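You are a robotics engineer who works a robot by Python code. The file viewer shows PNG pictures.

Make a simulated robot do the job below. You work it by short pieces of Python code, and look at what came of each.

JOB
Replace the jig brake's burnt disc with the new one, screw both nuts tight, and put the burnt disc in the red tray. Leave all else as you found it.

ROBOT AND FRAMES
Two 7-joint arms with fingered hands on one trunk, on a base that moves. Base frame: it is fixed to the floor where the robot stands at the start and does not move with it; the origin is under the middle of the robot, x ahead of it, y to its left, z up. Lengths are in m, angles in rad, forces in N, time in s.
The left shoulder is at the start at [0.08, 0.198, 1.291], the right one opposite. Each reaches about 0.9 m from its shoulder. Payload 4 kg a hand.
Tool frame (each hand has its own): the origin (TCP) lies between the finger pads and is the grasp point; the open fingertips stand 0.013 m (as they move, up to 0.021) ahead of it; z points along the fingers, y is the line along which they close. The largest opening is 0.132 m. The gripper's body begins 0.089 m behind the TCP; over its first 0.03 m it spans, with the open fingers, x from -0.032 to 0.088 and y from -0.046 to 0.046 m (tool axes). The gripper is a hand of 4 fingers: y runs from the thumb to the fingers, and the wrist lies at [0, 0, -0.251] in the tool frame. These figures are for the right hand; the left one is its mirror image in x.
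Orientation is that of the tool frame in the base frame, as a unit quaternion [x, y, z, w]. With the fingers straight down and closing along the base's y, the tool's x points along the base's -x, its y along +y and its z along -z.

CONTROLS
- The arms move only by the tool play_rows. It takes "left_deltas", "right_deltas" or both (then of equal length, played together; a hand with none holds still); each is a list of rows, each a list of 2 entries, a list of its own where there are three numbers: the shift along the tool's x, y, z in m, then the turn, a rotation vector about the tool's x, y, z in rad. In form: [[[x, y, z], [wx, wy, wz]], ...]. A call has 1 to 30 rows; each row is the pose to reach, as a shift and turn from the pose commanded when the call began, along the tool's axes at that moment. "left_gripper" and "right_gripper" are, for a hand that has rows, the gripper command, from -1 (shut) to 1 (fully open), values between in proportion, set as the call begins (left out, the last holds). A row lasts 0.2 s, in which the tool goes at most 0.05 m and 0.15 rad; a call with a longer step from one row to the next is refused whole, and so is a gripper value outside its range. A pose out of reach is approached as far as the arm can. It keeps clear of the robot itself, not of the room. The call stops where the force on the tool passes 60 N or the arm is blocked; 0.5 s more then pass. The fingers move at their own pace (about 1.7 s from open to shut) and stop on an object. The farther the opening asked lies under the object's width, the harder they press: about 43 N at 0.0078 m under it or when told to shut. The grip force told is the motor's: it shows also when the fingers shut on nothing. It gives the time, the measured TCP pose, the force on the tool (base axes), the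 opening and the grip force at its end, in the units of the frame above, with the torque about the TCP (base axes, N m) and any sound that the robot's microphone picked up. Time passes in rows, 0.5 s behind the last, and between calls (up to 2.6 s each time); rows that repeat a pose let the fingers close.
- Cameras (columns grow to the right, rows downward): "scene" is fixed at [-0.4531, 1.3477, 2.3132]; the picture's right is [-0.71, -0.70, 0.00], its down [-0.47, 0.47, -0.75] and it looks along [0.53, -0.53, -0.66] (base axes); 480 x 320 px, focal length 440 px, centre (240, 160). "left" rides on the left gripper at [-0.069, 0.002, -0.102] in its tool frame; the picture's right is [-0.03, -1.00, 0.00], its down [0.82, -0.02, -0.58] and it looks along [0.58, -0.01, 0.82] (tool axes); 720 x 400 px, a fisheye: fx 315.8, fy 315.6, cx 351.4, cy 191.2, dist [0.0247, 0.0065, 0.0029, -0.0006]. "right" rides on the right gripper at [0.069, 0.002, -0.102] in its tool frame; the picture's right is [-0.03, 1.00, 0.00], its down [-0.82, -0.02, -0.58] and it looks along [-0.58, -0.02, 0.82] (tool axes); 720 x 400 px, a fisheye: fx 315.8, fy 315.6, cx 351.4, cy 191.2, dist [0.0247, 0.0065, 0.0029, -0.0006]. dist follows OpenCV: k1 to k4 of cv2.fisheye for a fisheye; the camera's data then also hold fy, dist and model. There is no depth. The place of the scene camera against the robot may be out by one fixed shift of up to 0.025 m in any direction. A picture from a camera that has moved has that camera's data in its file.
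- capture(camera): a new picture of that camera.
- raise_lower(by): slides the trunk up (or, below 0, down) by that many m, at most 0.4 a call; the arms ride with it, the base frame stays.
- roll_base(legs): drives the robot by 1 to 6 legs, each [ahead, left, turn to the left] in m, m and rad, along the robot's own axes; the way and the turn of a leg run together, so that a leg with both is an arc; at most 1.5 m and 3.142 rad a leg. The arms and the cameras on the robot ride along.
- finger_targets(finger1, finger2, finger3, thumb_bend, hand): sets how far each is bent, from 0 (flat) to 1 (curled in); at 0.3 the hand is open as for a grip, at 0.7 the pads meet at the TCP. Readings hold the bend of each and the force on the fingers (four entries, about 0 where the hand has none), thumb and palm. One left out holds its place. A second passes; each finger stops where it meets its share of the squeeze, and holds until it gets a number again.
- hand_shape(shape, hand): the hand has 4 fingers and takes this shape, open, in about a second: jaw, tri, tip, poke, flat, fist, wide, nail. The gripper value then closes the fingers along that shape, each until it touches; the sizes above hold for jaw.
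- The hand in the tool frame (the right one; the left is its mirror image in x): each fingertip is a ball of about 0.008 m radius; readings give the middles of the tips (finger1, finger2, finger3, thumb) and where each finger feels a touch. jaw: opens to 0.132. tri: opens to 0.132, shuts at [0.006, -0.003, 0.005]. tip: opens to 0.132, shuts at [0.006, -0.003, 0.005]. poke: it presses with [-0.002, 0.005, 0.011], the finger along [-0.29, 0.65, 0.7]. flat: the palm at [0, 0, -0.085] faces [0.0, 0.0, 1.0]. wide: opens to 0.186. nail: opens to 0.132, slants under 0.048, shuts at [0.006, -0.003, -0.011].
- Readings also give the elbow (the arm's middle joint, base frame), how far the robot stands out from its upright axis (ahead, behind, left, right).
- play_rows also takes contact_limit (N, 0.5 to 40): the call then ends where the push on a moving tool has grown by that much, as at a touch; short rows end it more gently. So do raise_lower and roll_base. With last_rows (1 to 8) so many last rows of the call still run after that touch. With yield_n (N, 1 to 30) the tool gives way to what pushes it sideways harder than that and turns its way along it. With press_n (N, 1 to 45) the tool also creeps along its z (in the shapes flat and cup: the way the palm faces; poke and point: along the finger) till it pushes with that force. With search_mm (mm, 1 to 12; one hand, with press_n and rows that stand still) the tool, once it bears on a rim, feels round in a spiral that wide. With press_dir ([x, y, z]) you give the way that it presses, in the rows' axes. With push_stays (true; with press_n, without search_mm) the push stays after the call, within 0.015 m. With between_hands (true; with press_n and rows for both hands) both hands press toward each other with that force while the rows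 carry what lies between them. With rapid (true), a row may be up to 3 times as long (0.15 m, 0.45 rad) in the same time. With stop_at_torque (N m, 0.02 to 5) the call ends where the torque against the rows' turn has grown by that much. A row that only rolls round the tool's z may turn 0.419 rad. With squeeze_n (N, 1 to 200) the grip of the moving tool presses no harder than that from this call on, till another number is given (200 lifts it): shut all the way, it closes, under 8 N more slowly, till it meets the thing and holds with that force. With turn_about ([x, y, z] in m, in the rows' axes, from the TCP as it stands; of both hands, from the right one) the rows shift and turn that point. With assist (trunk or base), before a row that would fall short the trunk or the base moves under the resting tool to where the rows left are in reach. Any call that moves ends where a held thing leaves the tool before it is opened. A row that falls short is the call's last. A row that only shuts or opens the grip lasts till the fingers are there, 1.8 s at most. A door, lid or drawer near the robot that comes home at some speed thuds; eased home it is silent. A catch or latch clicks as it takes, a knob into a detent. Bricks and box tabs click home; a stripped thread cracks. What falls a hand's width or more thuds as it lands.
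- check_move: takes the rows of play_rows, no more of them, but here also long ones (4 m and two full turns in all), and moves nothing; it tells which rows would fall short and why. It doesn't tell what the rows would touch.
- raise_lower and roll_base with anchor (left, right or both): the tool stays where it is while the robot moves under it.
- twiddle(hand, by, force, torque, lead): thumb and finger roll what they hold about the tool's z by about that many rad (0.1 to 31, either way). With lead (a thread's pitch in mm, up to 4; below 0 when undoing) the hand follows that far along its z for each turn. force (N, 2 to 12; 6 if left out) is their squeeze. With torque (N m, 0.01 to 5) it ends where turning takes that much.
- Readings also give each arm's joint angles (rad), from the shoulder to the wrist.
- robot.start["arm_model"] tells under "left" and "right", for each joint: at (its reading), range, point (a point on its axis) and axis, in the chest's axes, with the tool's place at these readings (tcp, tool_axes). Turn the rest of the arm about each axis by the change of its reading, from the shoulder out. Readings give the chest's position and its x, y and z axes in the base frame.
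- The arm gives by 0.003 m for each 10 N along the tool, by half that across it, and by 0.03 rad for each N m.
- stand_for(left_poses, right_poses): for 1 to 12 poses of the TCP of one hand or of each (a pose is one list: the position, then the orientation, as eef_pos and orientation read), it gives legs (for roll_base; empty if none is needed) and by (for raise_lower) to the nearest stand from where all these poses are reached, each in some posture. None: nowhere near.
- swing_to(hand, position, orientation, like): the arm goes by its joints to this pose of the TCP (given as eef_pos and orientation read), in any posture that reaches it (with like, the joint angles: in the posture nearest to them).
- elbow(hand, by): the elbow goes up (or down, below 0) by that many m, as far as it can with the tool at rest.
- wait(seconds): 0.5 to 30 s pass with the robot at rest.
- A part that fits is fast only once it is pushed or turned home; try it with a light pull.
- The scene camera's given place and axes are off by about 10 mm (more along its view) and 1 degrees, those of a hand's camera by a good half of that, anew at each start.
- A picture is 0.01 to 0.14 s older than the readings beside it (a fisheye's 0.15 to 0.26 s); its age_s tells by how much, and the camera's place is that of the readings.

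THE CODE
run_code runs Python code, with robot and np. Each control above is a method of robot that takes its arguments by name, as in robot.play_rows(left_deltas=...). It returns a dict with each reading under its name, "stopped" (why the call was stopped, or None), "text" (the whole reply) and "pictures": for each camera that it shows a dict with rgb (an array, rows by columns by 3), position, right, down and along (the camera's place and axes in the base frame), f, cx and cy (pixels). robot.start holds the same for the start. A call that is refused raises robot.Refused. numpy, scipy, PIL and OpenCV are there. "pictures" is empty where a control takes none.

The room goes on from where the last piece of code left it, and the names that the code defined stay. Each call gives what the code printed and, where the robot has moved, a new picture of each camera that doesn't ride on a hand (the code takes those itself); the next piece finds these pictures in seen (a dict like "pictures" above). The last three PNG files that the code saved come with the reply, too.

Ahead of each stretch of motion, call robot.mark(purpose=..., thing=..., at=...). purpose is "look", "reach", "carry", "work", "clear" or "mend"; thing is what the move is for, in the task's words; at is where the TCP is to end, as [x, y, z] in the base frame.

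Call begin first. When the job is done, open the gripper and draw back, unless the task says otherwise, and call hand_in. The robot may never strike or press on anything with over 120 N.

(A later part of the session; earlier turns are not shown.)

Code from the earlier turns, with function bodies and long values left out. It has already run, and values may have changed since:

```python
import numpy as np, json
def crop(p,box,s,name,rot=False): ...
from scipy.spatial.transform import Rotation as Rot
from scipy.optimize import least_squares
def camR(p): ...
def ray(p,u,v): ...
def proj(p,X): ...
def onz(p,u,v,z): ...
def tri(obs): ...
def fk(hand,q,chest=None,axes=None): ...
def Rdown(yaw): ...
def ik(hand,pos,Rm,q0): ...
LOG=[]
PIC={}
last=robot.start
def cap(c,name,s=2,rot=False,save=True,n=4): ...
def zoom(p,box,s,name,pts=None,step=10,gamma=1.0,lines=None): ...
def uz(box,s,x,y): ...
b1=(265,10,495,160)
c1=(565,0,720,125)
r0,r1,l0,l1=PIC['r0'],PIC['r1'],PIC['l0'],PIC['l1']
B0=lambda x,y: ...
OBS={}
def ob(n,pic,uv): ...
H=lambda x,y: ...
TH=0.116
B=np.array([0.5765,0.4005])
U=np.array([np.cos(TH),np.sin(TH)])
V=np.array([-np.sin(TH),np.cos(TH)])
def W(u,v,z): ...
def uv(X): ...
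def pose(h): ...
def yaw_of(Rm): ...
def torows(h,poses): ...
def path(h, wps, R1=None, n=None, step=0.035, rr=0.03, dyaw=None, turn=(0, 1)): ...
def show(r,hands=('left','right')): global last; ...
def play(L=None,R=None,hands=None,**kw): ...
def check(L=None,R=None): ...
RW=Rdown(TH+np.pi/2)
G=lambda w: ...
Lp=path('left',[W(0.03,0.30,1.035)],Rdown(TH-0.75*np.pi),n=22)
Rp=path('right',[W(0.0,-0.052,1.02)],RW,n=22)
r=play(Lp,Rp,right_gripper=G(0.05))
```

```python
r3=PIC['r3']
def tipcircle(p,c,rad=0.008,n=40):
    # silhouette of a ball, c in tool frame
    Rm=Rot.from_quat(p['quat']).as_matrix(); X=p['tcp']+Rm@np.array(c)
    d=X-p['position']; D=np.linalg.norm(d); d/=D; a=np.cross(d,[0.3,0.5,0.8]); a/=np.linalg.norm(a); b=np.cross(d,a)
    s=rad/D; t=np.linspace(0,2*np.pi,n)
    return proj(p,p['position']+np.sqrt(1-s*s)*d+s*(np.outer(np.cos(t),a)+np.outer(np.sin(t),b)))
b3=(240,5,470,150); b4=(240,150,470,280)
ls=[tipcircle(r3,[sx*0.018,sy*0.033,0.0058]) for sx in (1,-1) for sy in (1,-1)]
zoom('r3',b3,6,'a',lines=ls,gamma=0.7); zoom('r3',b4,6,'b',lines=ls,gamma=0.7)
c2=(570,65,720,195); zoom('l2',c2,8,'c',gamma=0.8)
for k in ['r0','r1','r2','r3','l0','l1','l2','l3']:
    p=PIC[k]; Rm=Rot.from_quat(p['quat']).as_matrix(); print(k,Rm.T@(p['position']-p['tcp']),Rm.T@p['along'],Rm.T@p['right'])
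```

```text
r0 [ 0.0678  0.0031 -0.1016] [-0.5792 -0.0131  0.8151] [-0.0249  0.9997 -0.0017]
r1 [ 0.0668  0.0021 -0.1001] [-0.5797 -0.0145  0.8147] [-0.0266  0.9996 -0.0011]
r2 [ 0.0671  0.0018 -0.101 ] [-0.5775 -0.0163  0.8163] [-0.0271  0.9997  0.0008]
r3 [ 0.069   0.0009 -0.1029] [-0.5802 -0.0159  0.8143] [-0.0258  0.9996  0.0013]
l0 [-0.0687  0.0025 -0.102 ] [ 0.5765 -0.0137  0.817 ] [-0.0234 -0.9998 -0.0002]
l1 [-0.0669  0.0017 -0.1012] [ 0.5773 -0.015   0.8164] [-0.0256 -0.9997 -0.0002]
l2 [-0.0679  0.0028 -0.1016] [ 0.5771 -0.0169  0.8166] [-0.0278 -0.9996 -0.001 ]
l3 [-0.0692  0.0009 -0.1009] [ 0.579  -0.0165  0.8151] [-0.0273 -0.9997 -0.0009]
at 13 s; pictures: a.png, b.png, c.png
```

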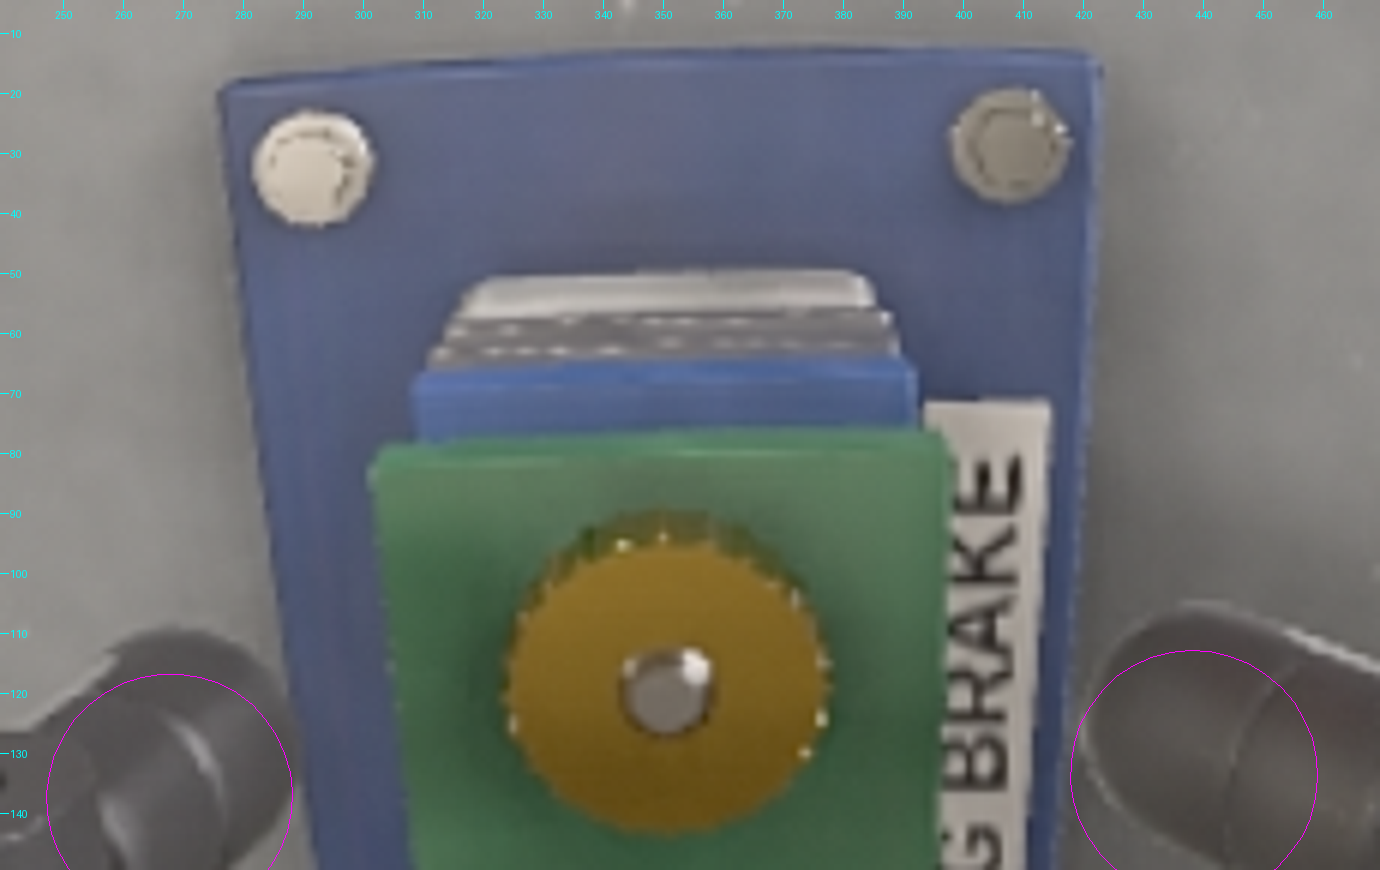

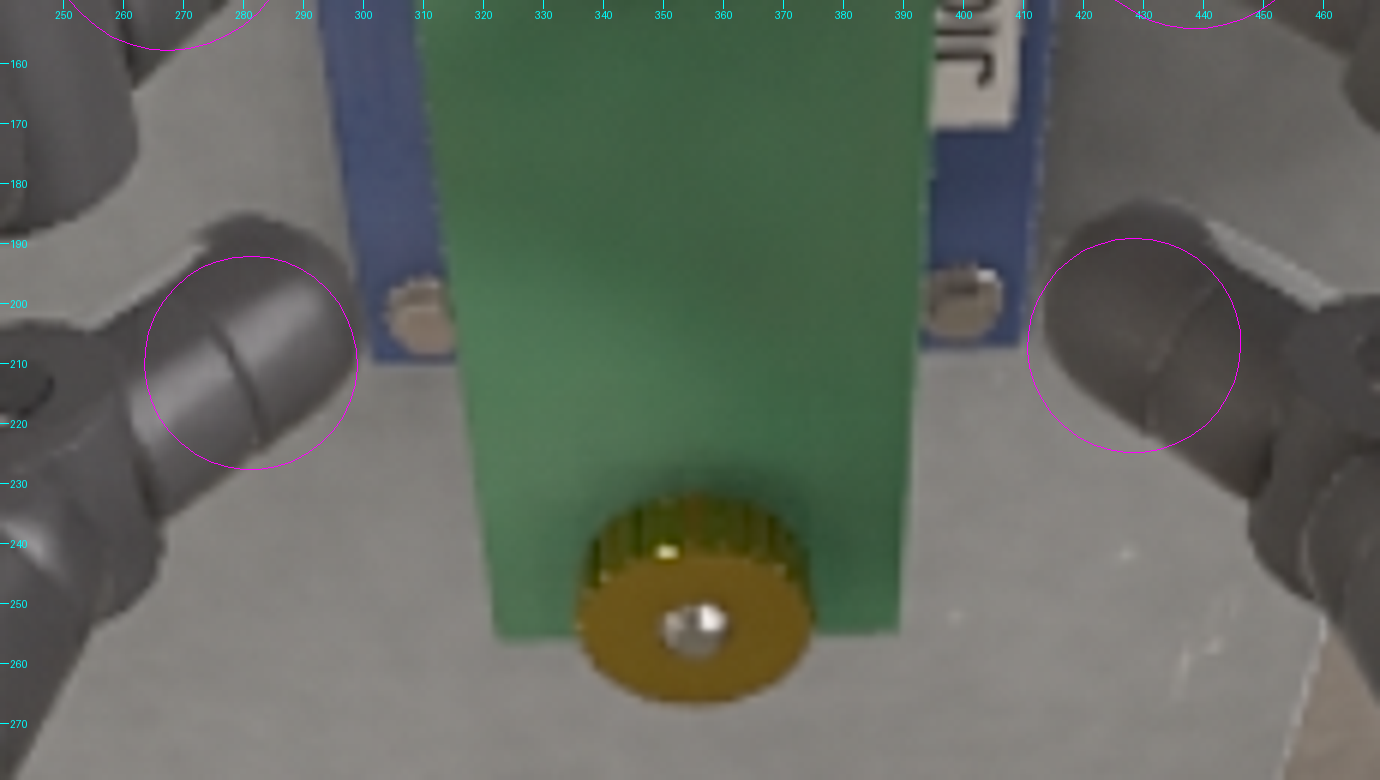

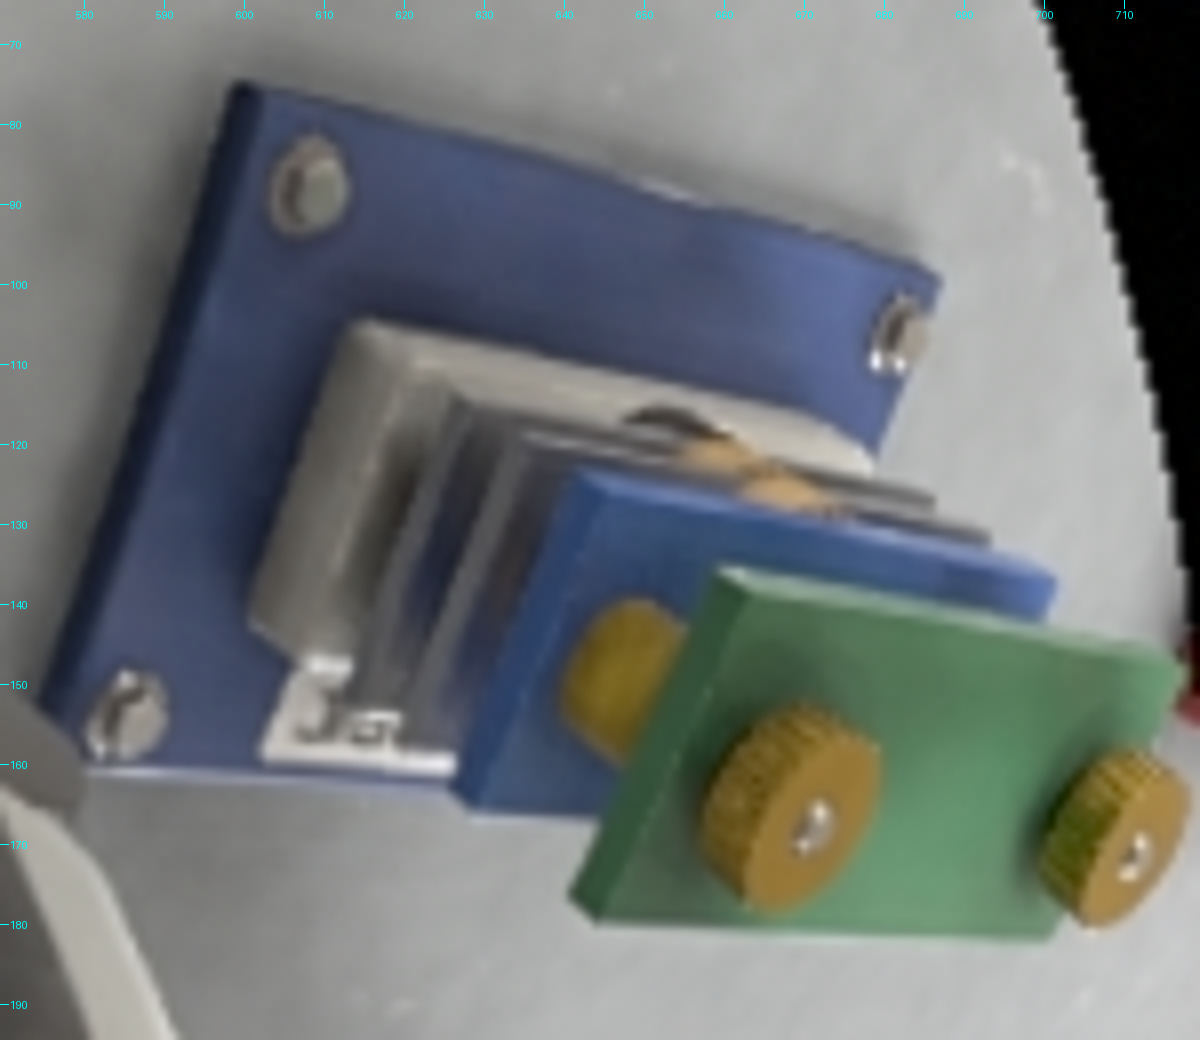

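```python
NOM={}
for h,sx in (('right',1),('left',-1)):
    Rs=[Rot.from_quat(p['quat']).as_matrix().T@camR(p) for k,p in PIC.items() if p['cam']==h]
    NOM[h]=(np.array([sx*0.0686,0.002,-0.1018]),Rot.from_matrix(np.array(Rs)).mean().as_matrix())
def toolpose(p):
    t,Rc=NOM[p['cam']]; Rw=Rot.from_matrix(camR(p)).as_matrix()@Rc.T; tw=p['position']-Rw@t
    Rr=Rot.from_quat(p['quat']).as_matrix()
    return (tw+p['tcp'])/2, Rot.from_matrix(np.array([Rw,Rr])).mean().as_matrix()
CAL={'left':np.zeros(6),'right':np.zeros(6)}; DP={}
def mkcam(p,cal,dp=None,tp=None):
    t,Rc=NOM[p['cam']]
    if 'tp' not in p: p['tp']=toolpose(p)
    tw,Rw=tp if tp is not None else p['tp']
    if dp is not None: tw=tw+dp[:3]; Rw=Rot.from_rotvec(dp[3:]).as_matrix()@Rw
    Rcw=Rw@Rot.from_rotvec(cal[3:]).as_matrix()@Rc
    q={k:p[k] for k in ('f','fy','cx','cy','dist','model','rgb','cam')}
    q.update(position=tw+Rw@(t+cal[:3]),right=Rcw[:,0],down=Rcw[:,1],along=Rcw[:,2],tw=tw,Rw=Rw)
    return q
def C(name): p=PIC[name]; return mkcam(p,CAL[p['cam']],DP.get(name))
def CT(name): p=PIC[name]; return mkcam(p,CAL[p['cam']],None,(np.zeros(3),np.eye(3)))  # camera in tool frame
TIPOBS=[]
for c,bx,xy in [([0.018,-0.033,0.0058],b3,(178,750)),([0.018,0.033,0.0058],b3,(1203,724)),([-0.018,-0.033,0.0058],b4,(252,320)),([-0.018,0.033,0.0058],b4,(1149,307))]:
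    TIPOBS.append(('r3',np.array(c),uz(bx,6,*xy)))
ob('studR','r3',uz(b3,6,667,694)); ob('studL','r3',uz(b4,6,695,631))
ob('studR','l2',uz(c2,8,1136,858)); ob('studL','l2',uz(c2,8,816,828))
ob('gNR','r3',uz(b3,6,953,450)); ob('gFR','r3',uz(b3,6,367,470)); ob('gNL','r3',uz(b4,6,899,634)); ob('gFL','r3',uz(b4,6,497,641))
ob('gNL','l2',uz(c2,8,597,921)); ob('gFL','l2',uz(c2,8,745,578)); ob('gNR','l2',uz(c2,8,1047,941)); ob('gFR','l2',uz(c2,8,1182,662))
ob('bNL','r3',uz(b4,6,1019,349)); ob('bFL','r3',uz(b4,6,373,364)); ob('bNR','r3',uz(b3,6,1104,60)); ob('bFR','r3',uz(b3,6,218,90))
ob('bFL','l2',uz(c2,8,265,88)); ob('bFR','l2',uz(c2,8,943,276)); ob('bNR','r1',uz(b1,6,68,130)); ob('bFR','r1',uz(b1,6,165,769))
ob('bFR','r2',H(506,114)); ob('bFL','r2',H(902,103)); ob('gFR','r2',H(497,68)); ob('gFL','r2',H(906,62))
ob('lab3','r3',uz(b3,6,1050,401)); ob('lab4','r3',uz(b3,6,924,403)); ob('lab1','r3',uz(b4,6,1013,125)); ob('lab1','l2',uz(c2,8,260,759))
ob('rail1','l2',H(811,323)); ob('rail2','l2',H(700,322)); ob('rail1','l3',H(928,70)); ob('rail2','l3',H(1001,173)); ob('rail1','r3',H(804,639));ob('rail2','r3',H(797,675))
ob('tabL','l2',H(612,407)); ob('tabL','l3',H(1139,174)); ob('tabL','r3',H(862,691))
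ob('trayNR','r2',H(28,97)); ob('trayFR','r2',H(83,254))
ob('plL','r1',H(960,397)); ob('plL','r2',H(935,282)); ob('plL','l3',H(290,130))
def BA(verbose=True,sp=0.0007,sr=0.0015):
    names=sorted({k for o in OBS.values() for k in o}); fs=[n for n,o in OBS.items() if len(o)>1]
    X0=[tri([(C(k),*x) for k,x in OBS[n].items()])[0] for n in fs]
    x0=np.r_[CAL['left'],CAL['right'],np.concatenate([DP.get(k,np.zeros(6)) for k in names]),np.concatenate(X0)]
    def un(x):
        cal={'left':x[:6],'right':x[6:12]}; dp={k:x[12+6*i:18+6*i] for i,k in enumerate(names)}
        return cal,dp,x[12+6*len(names):].reshape(-1,3)
    def f(x,lab=None):
        cal,dp,X=un(x); res=[]
        for h in cal: res+=list(cal[h][:3]/0.004)+list(cal[h][3:]/0.008)
        for k in names: res+=list(dp[k][:3]/sp)+list(dp[k][3:]/sr)
        for k in names:
            cam=mkcam(PIC[k],cal[PIC[k]['cam']],dp[k]); idx=[i for i,n in enumerate(fs) if k in OBS[n]]
            if not idx: continue
            e=proj(cam,X[idx])-np.array([OBS[fs[i]][k] for i in idx]); res+=list(e.ravel()/0.6)
            if lab is not None: lab+=[(k,fs[i],e[j]) for j,i in enumerate(idx)]
        for k,c,x_ in TIPOBS:
            e=proj(mkcam(PIC[k],cal[PIC[k]['cam']],None,(np.zeros(3),np.eye(3))),c)[0]-x_; res+=list(e/0.8)
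            if lab is not None: lab.append((k,'tip',e))
        return np.array(res)
    s=least_squares(f,x0,loss='soft_l1',f_scale=2.0,x_scale=0.001)
    cal,dp,X=un(s.x); CAL.update({h:cal[h].copy() for h in cal}); DP.update({k:v.copy() for k,v in dp.items()})
    FX.update({n:X[i].copy() for i,n in enumerate(fs)})
    if verbose:
        lab=[]; f(s.x,lab); print('rms',np.sqrt(np.mean([e@e for _,_,e in lab])/2)); print([(k,n,e.round(1).tolist()) for k,n,e in lab if np.linalg.norm(e)>1.2 or n=='tip'])
        print(CAL)
        for n in fs: print(n,uv(FX[n]),len(OBS[n]))
        for k in names: print(k,DP[k]*1000)
FX={}
BA()
```

```text
rms 0.3791000541196332
[('r0', 'gNL', [0.0, -1.5]), ('r0', 'lab4', [-1.0, 1.0]), ('r2', 'gFR', [0.6, 2.0]), ('r3', 'tip', [-0.8, -0.3]), ('r3', 'tip', [0.7, 0.6]), ('r3', 'tip', [0.2, 0.1]), ('r3', 'tip', [-0.8, -0.6])]
{'left': array([-0.0026,  0.0029, -0.0012, -0.0011, -0.0033,  0.0129]), 'right': array([-0.0012, -0.0021, -0.0008, -0.0004, -0.0156, -0.003 ])}
studR [ 0.0028 -0.0537  0.9683] 4
studL [0.0025 0.05   0.9681] 5
gNR [-0.0241 -0.0714  0.9515] 4
gNL [-0.0242  0.0677  0.9529] 5
gFL [0.0293 0.0686 0.9522] 5
gFR [ 0.0297 -0.0712  0.9523] 5
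bNL [-0.0568  0.0971  0.858 ] 4
lab1 [-0.0517  0.0481  0.8587] 5
lab2 [-0.0336  0.0489  0.8585] 3
lab3 [-0.051  -0.0522  0.8582] 4
lab4 [-0.0334 -0.0515  0.8586] 3
tabL [-0.1384  0.4572  0.8462] 5
rail1 [-0.0689  0.3359  0.8542] 6
rail2 [-0.0691  0.4005  0.854 ] 6
scr1 [-0.0532 -0.2184  0.8463] 2
trayNR [-0.0177 -0.4279  0.8804] 3
trayFR [ 0.0967 -0.4298  0.8802] 3
bFL [0.0617 0.098  0.857 ] 3
bNR [-0.0564 -0.1011  0.8597] 2
bFR [ 0.0625 -0.1006  0.8577] 4
plL [0.1641 0.1317 0.854 ] 3
l0 [ 0.0876  0.0718  0.0783  0.2826  0.0401 -0.3612]
l1 [-0.2561 -0.3019  0.0908 -0.2029  0.4823  0.0384]
l2 [ 0.0763  0.2296 -0.0699 -0.2785 -0.5415 -0.7006]
l3 [-0.0479 -0.1717 -0.0623 -0.2316 -0.0891  0.695 ]
r0 [-0.1367  0.0235 -0.0167  0.0178 -0.1549  0.1111]
r1 [-0.3292  0.2181  0.2418  0.2092  0.0419 -0.1562]
r2 [ 1.3973  0.2158 -0.6998  0.0544 -0.0308 -0.2845]
r3 [-0.4133 -0.291   0.3811  0.3609 -0.1525  0.6481]
at 13 s; pictures: none, as the robot has not moved
```

```python
def circ(c,rad,z,n=48):
    t=np.linspace(0,2*np.pi,n); return np.array([W(c[0]+rad*np.cos(a),c[1]+rad*np.sin(a),z) for a in t])
def rect(c,hu,hv,z,ang=0,n=8):
    cs=[(-hu,-hv),(hu,-hv),(hu,hv),(-hu,hv),(-hu,-hv)]; out=[]
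    for a,b in zip(cs[:-1],cs[1:]):
        for t in np.linspace(0,1,n):
            x,y=a[0]+(b[0]-a[0])*t,a[1]+(b[1]-a[1])*t
            out.append(W(c[0]+x*np.cos(ang)-y*np.sin(ang),c[1]+x*np.sin(ang)+y*np.cos(ang),z))
    return np.array(out)
SR=np.array([0.0028,-0.0537]); SL=np.array([0.0025,0.050]); SC=(SR+SL)/2
def zat(cam,uvp,u=None,v=None):
    o,d=ray(cam,*uvp); o_=uv(o); d_=np.array([d[:2]@U,d[:2]@V,d[2]])
    t=(u-o_[0])/d_[0] if u is not None else (v-o_[1])/d_[1]
    return o_+t*d_
c3=C('r3')
print('nutL top centre',zat(c3,uz(b4,6,696,628),v=SL[1]))
for z in [0.964,0.966,0.968]:
    print(z,[uv(onz(c3,*uz(b3,6,x,y),z)) for x,y in [(506,689),(830,689),(668,541),(668,836)]],[uv(onz(c3,*uz(b4,6,x,y),z)) for x,y in [(578,622),(816,622),(696,553),(696,704)]])
print('nut low edge',zat(c3,uz(b4,6,696,494),v=SL[1]-0.014))
cl=C('l1')
print('left end edges (l1)')
for n,xy in [('green top',(828,630)),('green bot',(790,615)),('blue top',(662,560)),('blue bot',(628,545)),('g1 top',(578,510)),('g1 bot',(555,505)),('g2 top',(508,490)),('g2 bot',(485,485)),('hous top',(440,470)),('hous bot',(368,430))]:
    print(n,zat(cl,uz(c1,8,*xy),v=0.068),zat(cl,uz(c1,8,*xy),v=0.066)[2])
mod=[circ(SR,0.014,0.966),circ(SL,0.014,0.966),circ(SR,0.014,0.955),circ(SL,0.014,0.955),rect(SC,0.027,0.07,0.952),rect(SC,0.027,0.07,0.944),rect(SC,0.027,0.07,0.924)]
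zoom('l1',c1,8,'a',lines=[proj(cl,m) for m in mod],gamma=0.8)
zoom('r0',(590,150,720,310),7,'b',lines=[proj(C('r0'),m) for m in mod],gamma=0.8)
```

```text
nutL top centre [0.0024 0.05   0.9672]
0.964 [array([ 0.0174, -0.053 ,  0.964 ]), array([-0.0119, -0.0522,  0.964 ]), array([ 0.0024, -0.0667,  0.964 ]), array([ 0.0032, -0.0374,  0.964 ])] [array([0.0169, 0.052 , 0.964 ]), array([-0.0124,  0.0529,  0.964 ]), array([0.0021, 0.0403, 0.964 ]), array([0.0027, 0.0681, 0.964 ])]
0.966 [array([ 0.0172, -0.0539,  0.966 ]), array([-0.0117, -0.053 ,  0.966 ]), array([ 0.0023, -0.0673,  0.966 ]), array([ 0.0032, -0.0385,  0.966 ])] [array([0.0167, 0.0499, 0.966 ]), array([-0.0123,  0.0508,  0.966 ]), array([0.0021, 0.0383, 0.966 ]), array([0.0026, 0.0657, 0.966 ])]
0.968 [array([ 0.017 , -0.0547,  0.968 ]), array([-0.0116, -0.0539,  0.968 ]), array([ 0.0023, -0.068 ,  0.968 ]), array([ 0.0031, -0.0395,  0.968 ])] [array([0.0165, 0.0477, 0.968 ]), array([-0.0121,  0.0486,  0.968 ]), array([0.0021, 0.0363, 0.968 ]), array([0.0026, 0.0633, 0.968 ])]
nut low edge [0.002  0.036  0.9583]
left end edges (l1)
green top [0.0024 0.068  0.9522] 0.950730490229192
green bot [0.0021 0.068  0.9457] 0.9442202324986283
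blue top [0.0017 0.068  0.9225] 0.9208813326029259
blue bot [0.0017 0.068  0.916 ] 0.9143241680136927
g1 top [0.0034 0.068  0.9056] 0.9037913890629224
g1 bot [0.0028 0.068  0.9011] 0.8993462887509498
g2 top [0.0022 0.068  0.8917] 0.8897979048098765
g2 bot [0.0016 0.068  0.887 ] 0.8851139619129742
hous top [0.0012 0.068  0.8774] 0.8754546261039442
hous bot [0.0028 0.068  0.8606] 0.8584917193656448
at 13 s; pictures: a.png, b.png
```

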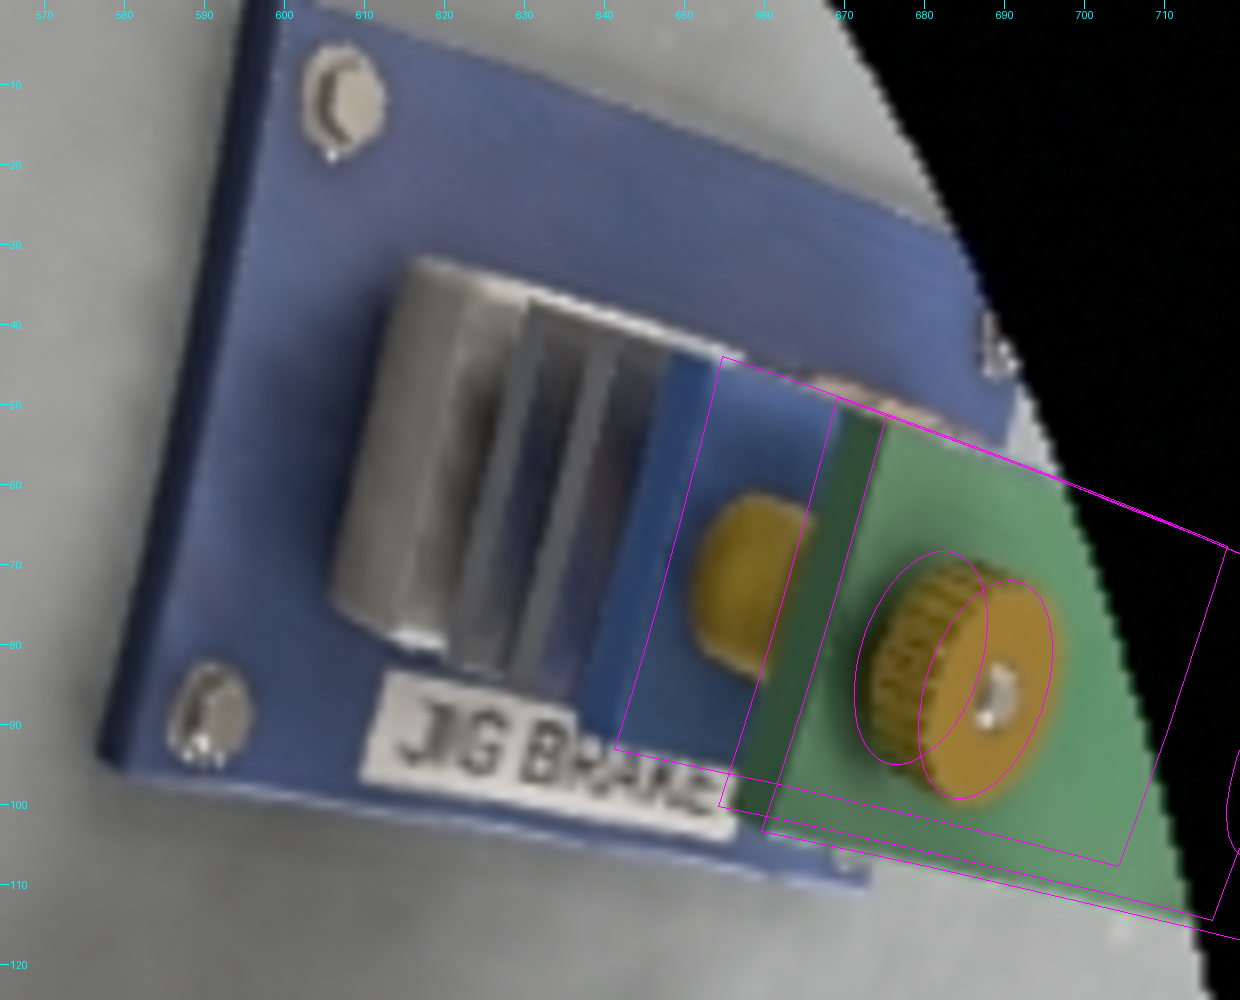

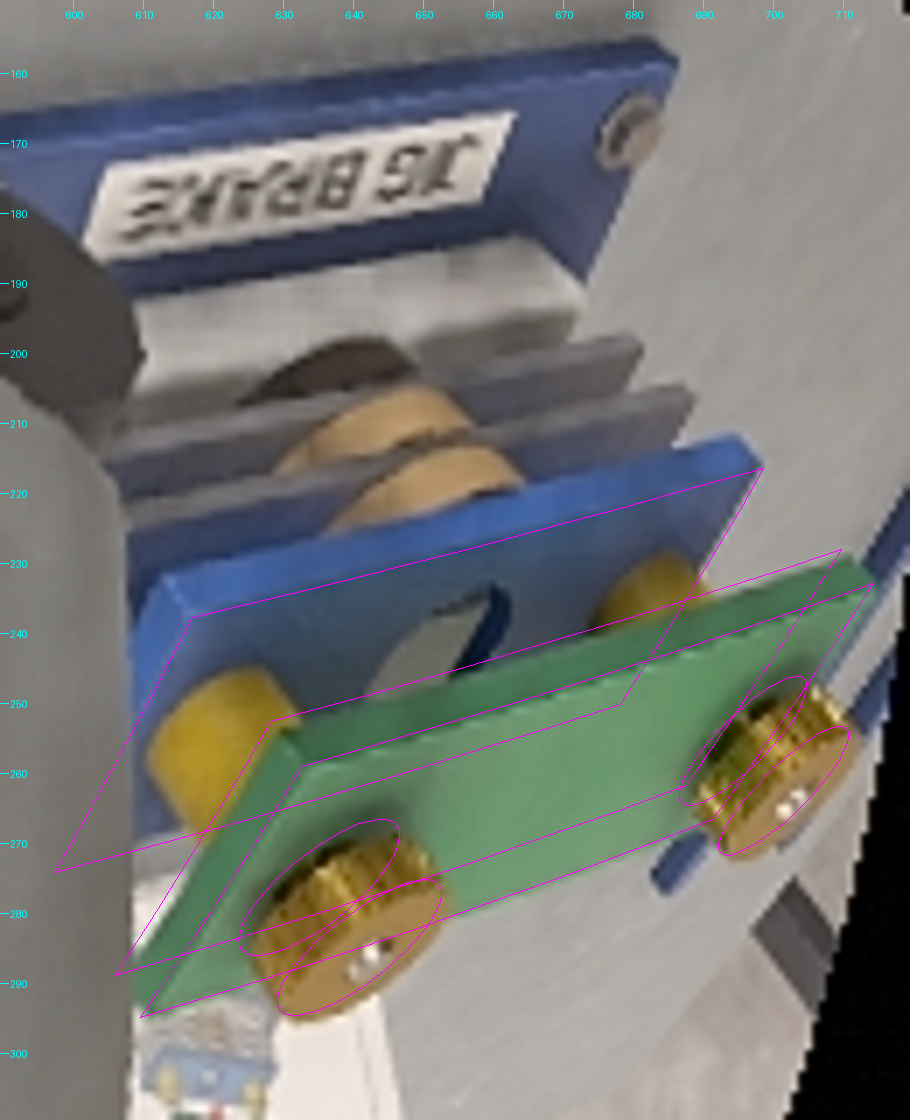

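```python
CMD={'left':(C('l3')['tw'].copy(),C('l3')['Rw'].copy()),'right':(C('r3')['tw'].copy(),C('r3')['Rw'].copy())}
def meas(h):
    p=np.array(last[h+'_eef_pos'],float); Rm=Rot.from_quat(last[h+'_orientation']).as_matrix()
    c=dict(robot.capture(camera=h)['pictures'][h]); c.update(cam=h,tcp=p,quat=np.array(last[h+'_orientation']))
    return toolpose(c)
def pose(h): return CMD[h]
def blend(h,k):
    p,Rm=meas(h); p0,R0=CMD[h]
    CMD[h]=(p0+k*(p-p0),R0@Rot.from_rotvec(k*Rot.from_matrix(R0.T@Rm).as_rotvec()).as_matrix())
def show(r,hands=('left','right')):
    global last
    last=r; LOG.append(r['text'])
    print('t',r['time'],'stopped',r['stopped'],'chest z',r['chest position'][2])
    for h in hands:
        p,Rm=meas(h)
        print(h,'uvz',uv(p),'(cmd',uv(CMD[h][0]),') yaw %.3f'%((yaw_of(Rm)-TH-np.pi/2+np.pi)%(2*np.pi)-np.pi),'tilt',np.array([Rm[:2,2]@U,Rm[:2,2]@V]).round(3),'F',r[h+'_force'],'T',r[h+'_ft_torque'],'w',r[h+'_grip_width'],'gf',r[h+'_grasp_force'],'ff',r[h+'_finger forces'],'q',r[h+'_joint angles'])
    extra=[l for l in r['text'].split('\n') if not l.startswith(('left_','right_','time','trunk travel','robot x','stands out','chest ','left joints','right joints'))]
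    if extra: print('  >>',' | '.join(extra))
def play(L=None,R=None,hands=None,k=0.35,**kw):
    a={}
    if L is not None and R is not None:
        n=max(len(L),len(R)); L=L+[L[-1]]*(n-len(L)); R=R+[R[-1]]*(n-len(R))
    if L is not None: a['left_deltas']=torows('left',L)
    if R is not None: a['right_deltas']=torows('right',R)
    r=robot.play_rows(**a,**kw)
    mv=[(h,x) for h,x in (('left',L),('right',R)) if x is not None]
    for h,x in mv: CMD[h]=x[-1]
    show(r,hands or [h for h,x in mv])
    for h,x in mv:
        if r['stopped'] or 'press_n' in kw or 'yield_n' in kw or np.linalg.norm(np.array(r[h+'_eef_pos'])-x[-1][0])>0.006: blend(h,1.0)
        elif k: blend(h,k)
    return r
def hold(h,n=1): return [CMD[h]]*n
robot.mark(purpose='reach',thing='right nut',at=W(*SR,0.968).tolist())
Lp=path('left',[W(0.003,0.23,1.0)],RW,n=22)
Rp=path('right',[W(*SR,0.99),W(*SR,0.968)],RW,n=8,rr=0.01)
r=play(Lp,Rp,right_gripper=G(0.03),left_gripper=G(0.08)); print(r['right_fingertips'],r['left_fingertips'])
cap('right','r4');cap('left','l4')
```

```text
t 16.7 stopped stopped in row 19 (right hand): the arm was blocked (hand on something outside); the commanded pose is now the measured one chest z 1.3743
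left uvz [0.0089 0.2444 1.0071] (cmd [0.003 0.23  1.   ] ) yaw 0.403 tilt [0.001 0.006] F [-0.4, 0.1, 0.0] T [0.0, -0.01, 0.0] w 0.0788 gf 0.1 ff [0.1, 0.0, 0.0, 0.1, 0.0, 0.0] q [0.38, -0.768, 1.681, 1.035, 2.131, 2.527, -0.986]
right uvz [ 0.0029 -0.0532  0.9691] (cmd [ 0.0028 -0.0537  0.968 ] ) yaw 0.004 tilt [-0.004  0.005] F [0.5, -0.7, 2.4] T [-0.03, 0.03, 0.0] w 0.0306 gf 0.0 ff [2.4, 0.0, 0.0, 0.0, 0.1, 0.0] q [-0.63, -0.45, 1.346, 1.033, 2.162, 2.501, -0.356]
  >> the left upper arm leant on something, up to 53 N | hardest press of base, trunk or arm so far: 51 N | stops so far: 1 | stopped in row 19 (right hand): the arm was blocked (hand on something outside); the commanded pose is now the measured one
[[0.0186, 0.0228, 0.0053], [-0.0179, 0.0236, 0.0047], [-0.0172, -0.0226, 0.0048], [0.018, -0.0224, 0.0051]] [[-0.0173, 0.0482, 0.0051], [0.0175, 0.048, 0.0056], [0.0181, -0.0482, 0.0051], [-0.0177, -0.0473, 0.0054]]
at 17 s; hardest press of base, trunk or arm so far: 51 N; pictures: scene, r4.png, l4.png
```

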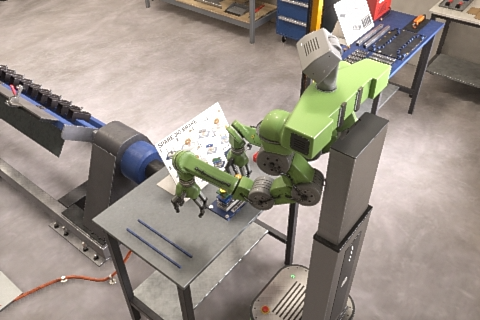

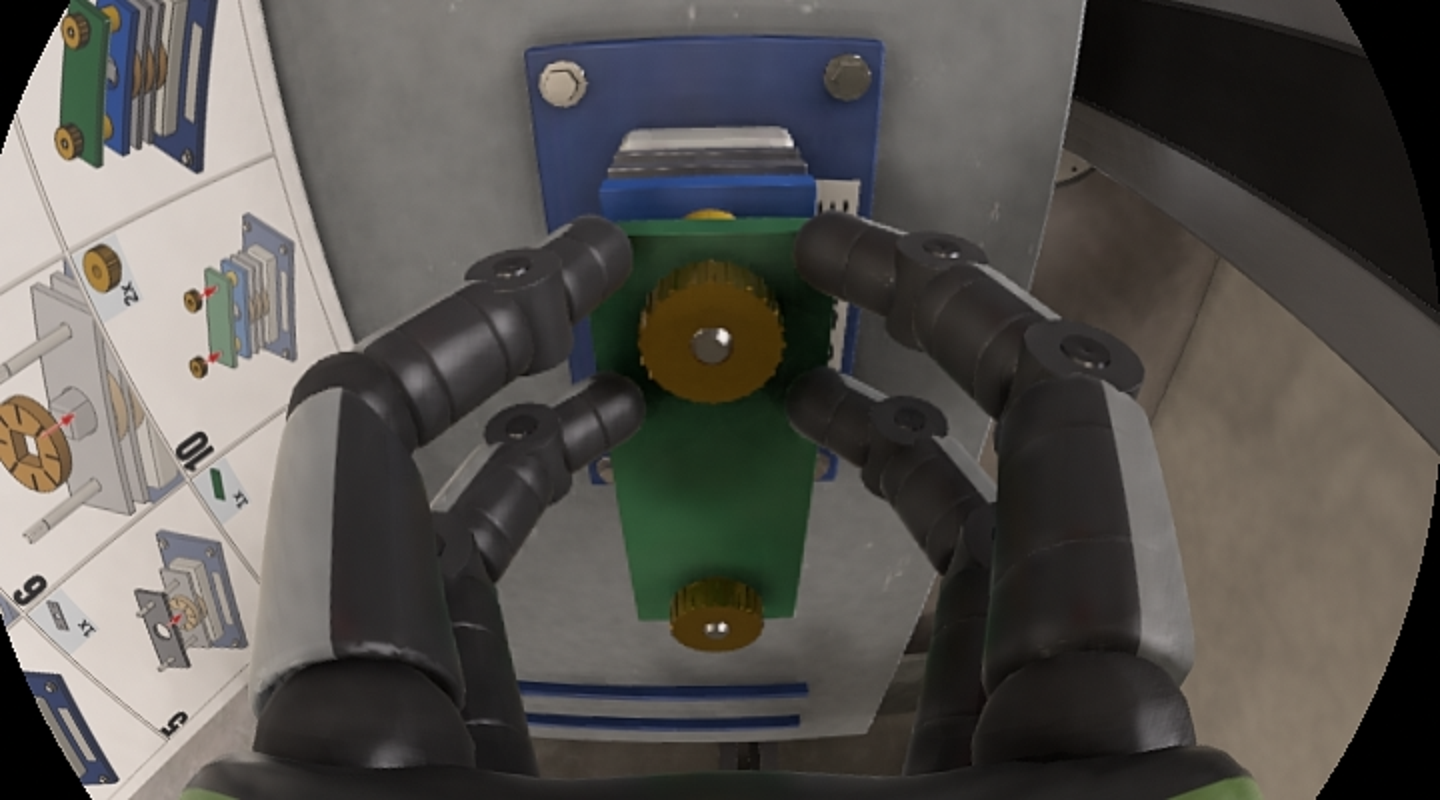

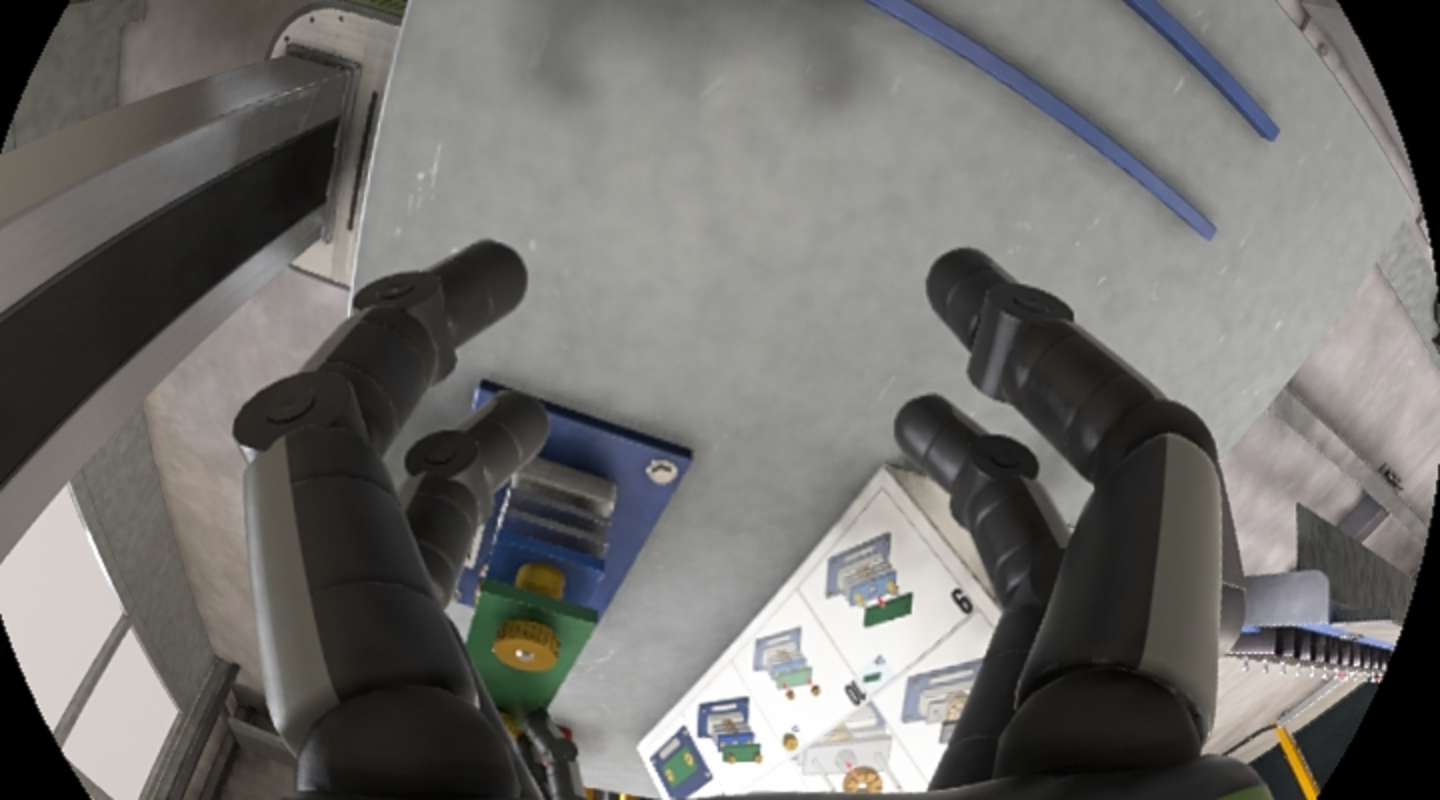

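```python
print(LOG[-1])
s=cap('scene','s4',save=False,n=8); crop(s,(150,60,380,260),6,'a.png')
for h in ['left','right']:
    t,Rm,pts=fk(h,last[h+'_joint angles']); print(h,pts)
```

```text
time: 16.7
left_eef_pos: [0.5576, 0.6438, 1.0075]
left_orientation: [0.865, -0.502, -0.001, -0.002]
left_force: [-0.4, 0.1, 0.0]
left_ft_torque: [0.0, -0.01, 0.0]
left_grip_width: 0.0788
left_grasp_force: 0.1
left_shape: jaw
left_bend: [0.46, 0.46, 0.46, 0.46]
left_finger forces: [0.1, 0.0, 0.0, 0.1, 0.0, 0.0]
left_fingertips: [[-0.0173, 0.0482, 0.0051], [0.0175, 0.048, 0.0056], [0.0181, -0.0482, 0.0051], [-0.0177, -0.0473, 0.0054]]
left_joint angles: [0.38, -0.768, 1.681, 1.035, 2.131, 2.527, -0.986]
left_elbow: [0.2942, 0.5004, 1.1787]
right_eef_pos: [0.5856, 0.348, 0.9691]
right_orientation: [0.748, -0.664, -0.004, -0.001]
right_force: [0.5, -0.7, 2.4]
right_ft_torque: [-0.03, 0.03, 0.0]
right_grip_width: 0.0306
right_grasp_force: 0.0
right_shape: tip
right_bend: [0.61, 0.61, 0.61, 0.61]
right_finger forces: [2.4, 0.0, 0.0, 0.0, 0.1, 0.0]
right_fingertips: [[0.0186, 0.0228, 0.0053], [-0.0179, 0.0236, 0.0047], [-0.0172, -0.0226, 0.0048], [0.018, -0.0224, 0.0051]]
right_touch: [[0.0169, 0.0226, 0.015], -, -, -]
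right_joint angles: [-0.63, -0.45, 1.346, 1.033, 2.162, 2.501, -0.356]
right_elbow: [0.3656, 0.1465, 1.1451]
left joints allow a turn about the tool's z of: [1.92, -4.189]
right joints allow a turn about the tool's z of: [3.665, -2.793]
the left upper arm leant on something, up to 53 N
trunk travel left (down, up): [-0.785, 0.055]
robot x, y, heading: [0.2065, 0.2776, 0.116]
stands out: [0.471, 0.275, 0.414, 0.322]
chest position: [0.2049, 0.2777, 1.3743]
chest axes: [[0.9932, 0.1162, -0.0012], [-0.1162, 0.9932, -0.0007], [0.0011, 0.0008, 1.0]]
hardest press of base, trunk or arm so far: 51 N
stops so far: 1
stopped in row 19 (right hand): the arm was blocked (hand on something outside); the commanded pose is now the measured one
left [[ 0.0772  0.1955  0.1006]
 [ 0.0774  0.1956  0.0006]
 [-0.0307  0.1525 -0.1205]
 [ 0.1133  0.2101 -0.1943]
 [ 0.2099  0.2487 -0.1916]
 [ 0.389   0.3202 -0.1147]
 [ 0.3893  0.3207 -0.1847]]
right [[ 0.0772 -0.1996  0.1001]
 [ 0.0774 -0.1994  0.    ]
 [ 0.0187 -0.2422 -0.1514]
 [ 0.143  -0.1516 -0.2277]
 [ 0.2271 -0.0903 -0.227 ]
 [ 0.384   0.0241 -0.1538]
 [ 0.3839  0.0244 -0.2238]]
at 17 s; hardest press of base, trunk or arm so far: 51 N; pictures: a.png
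```

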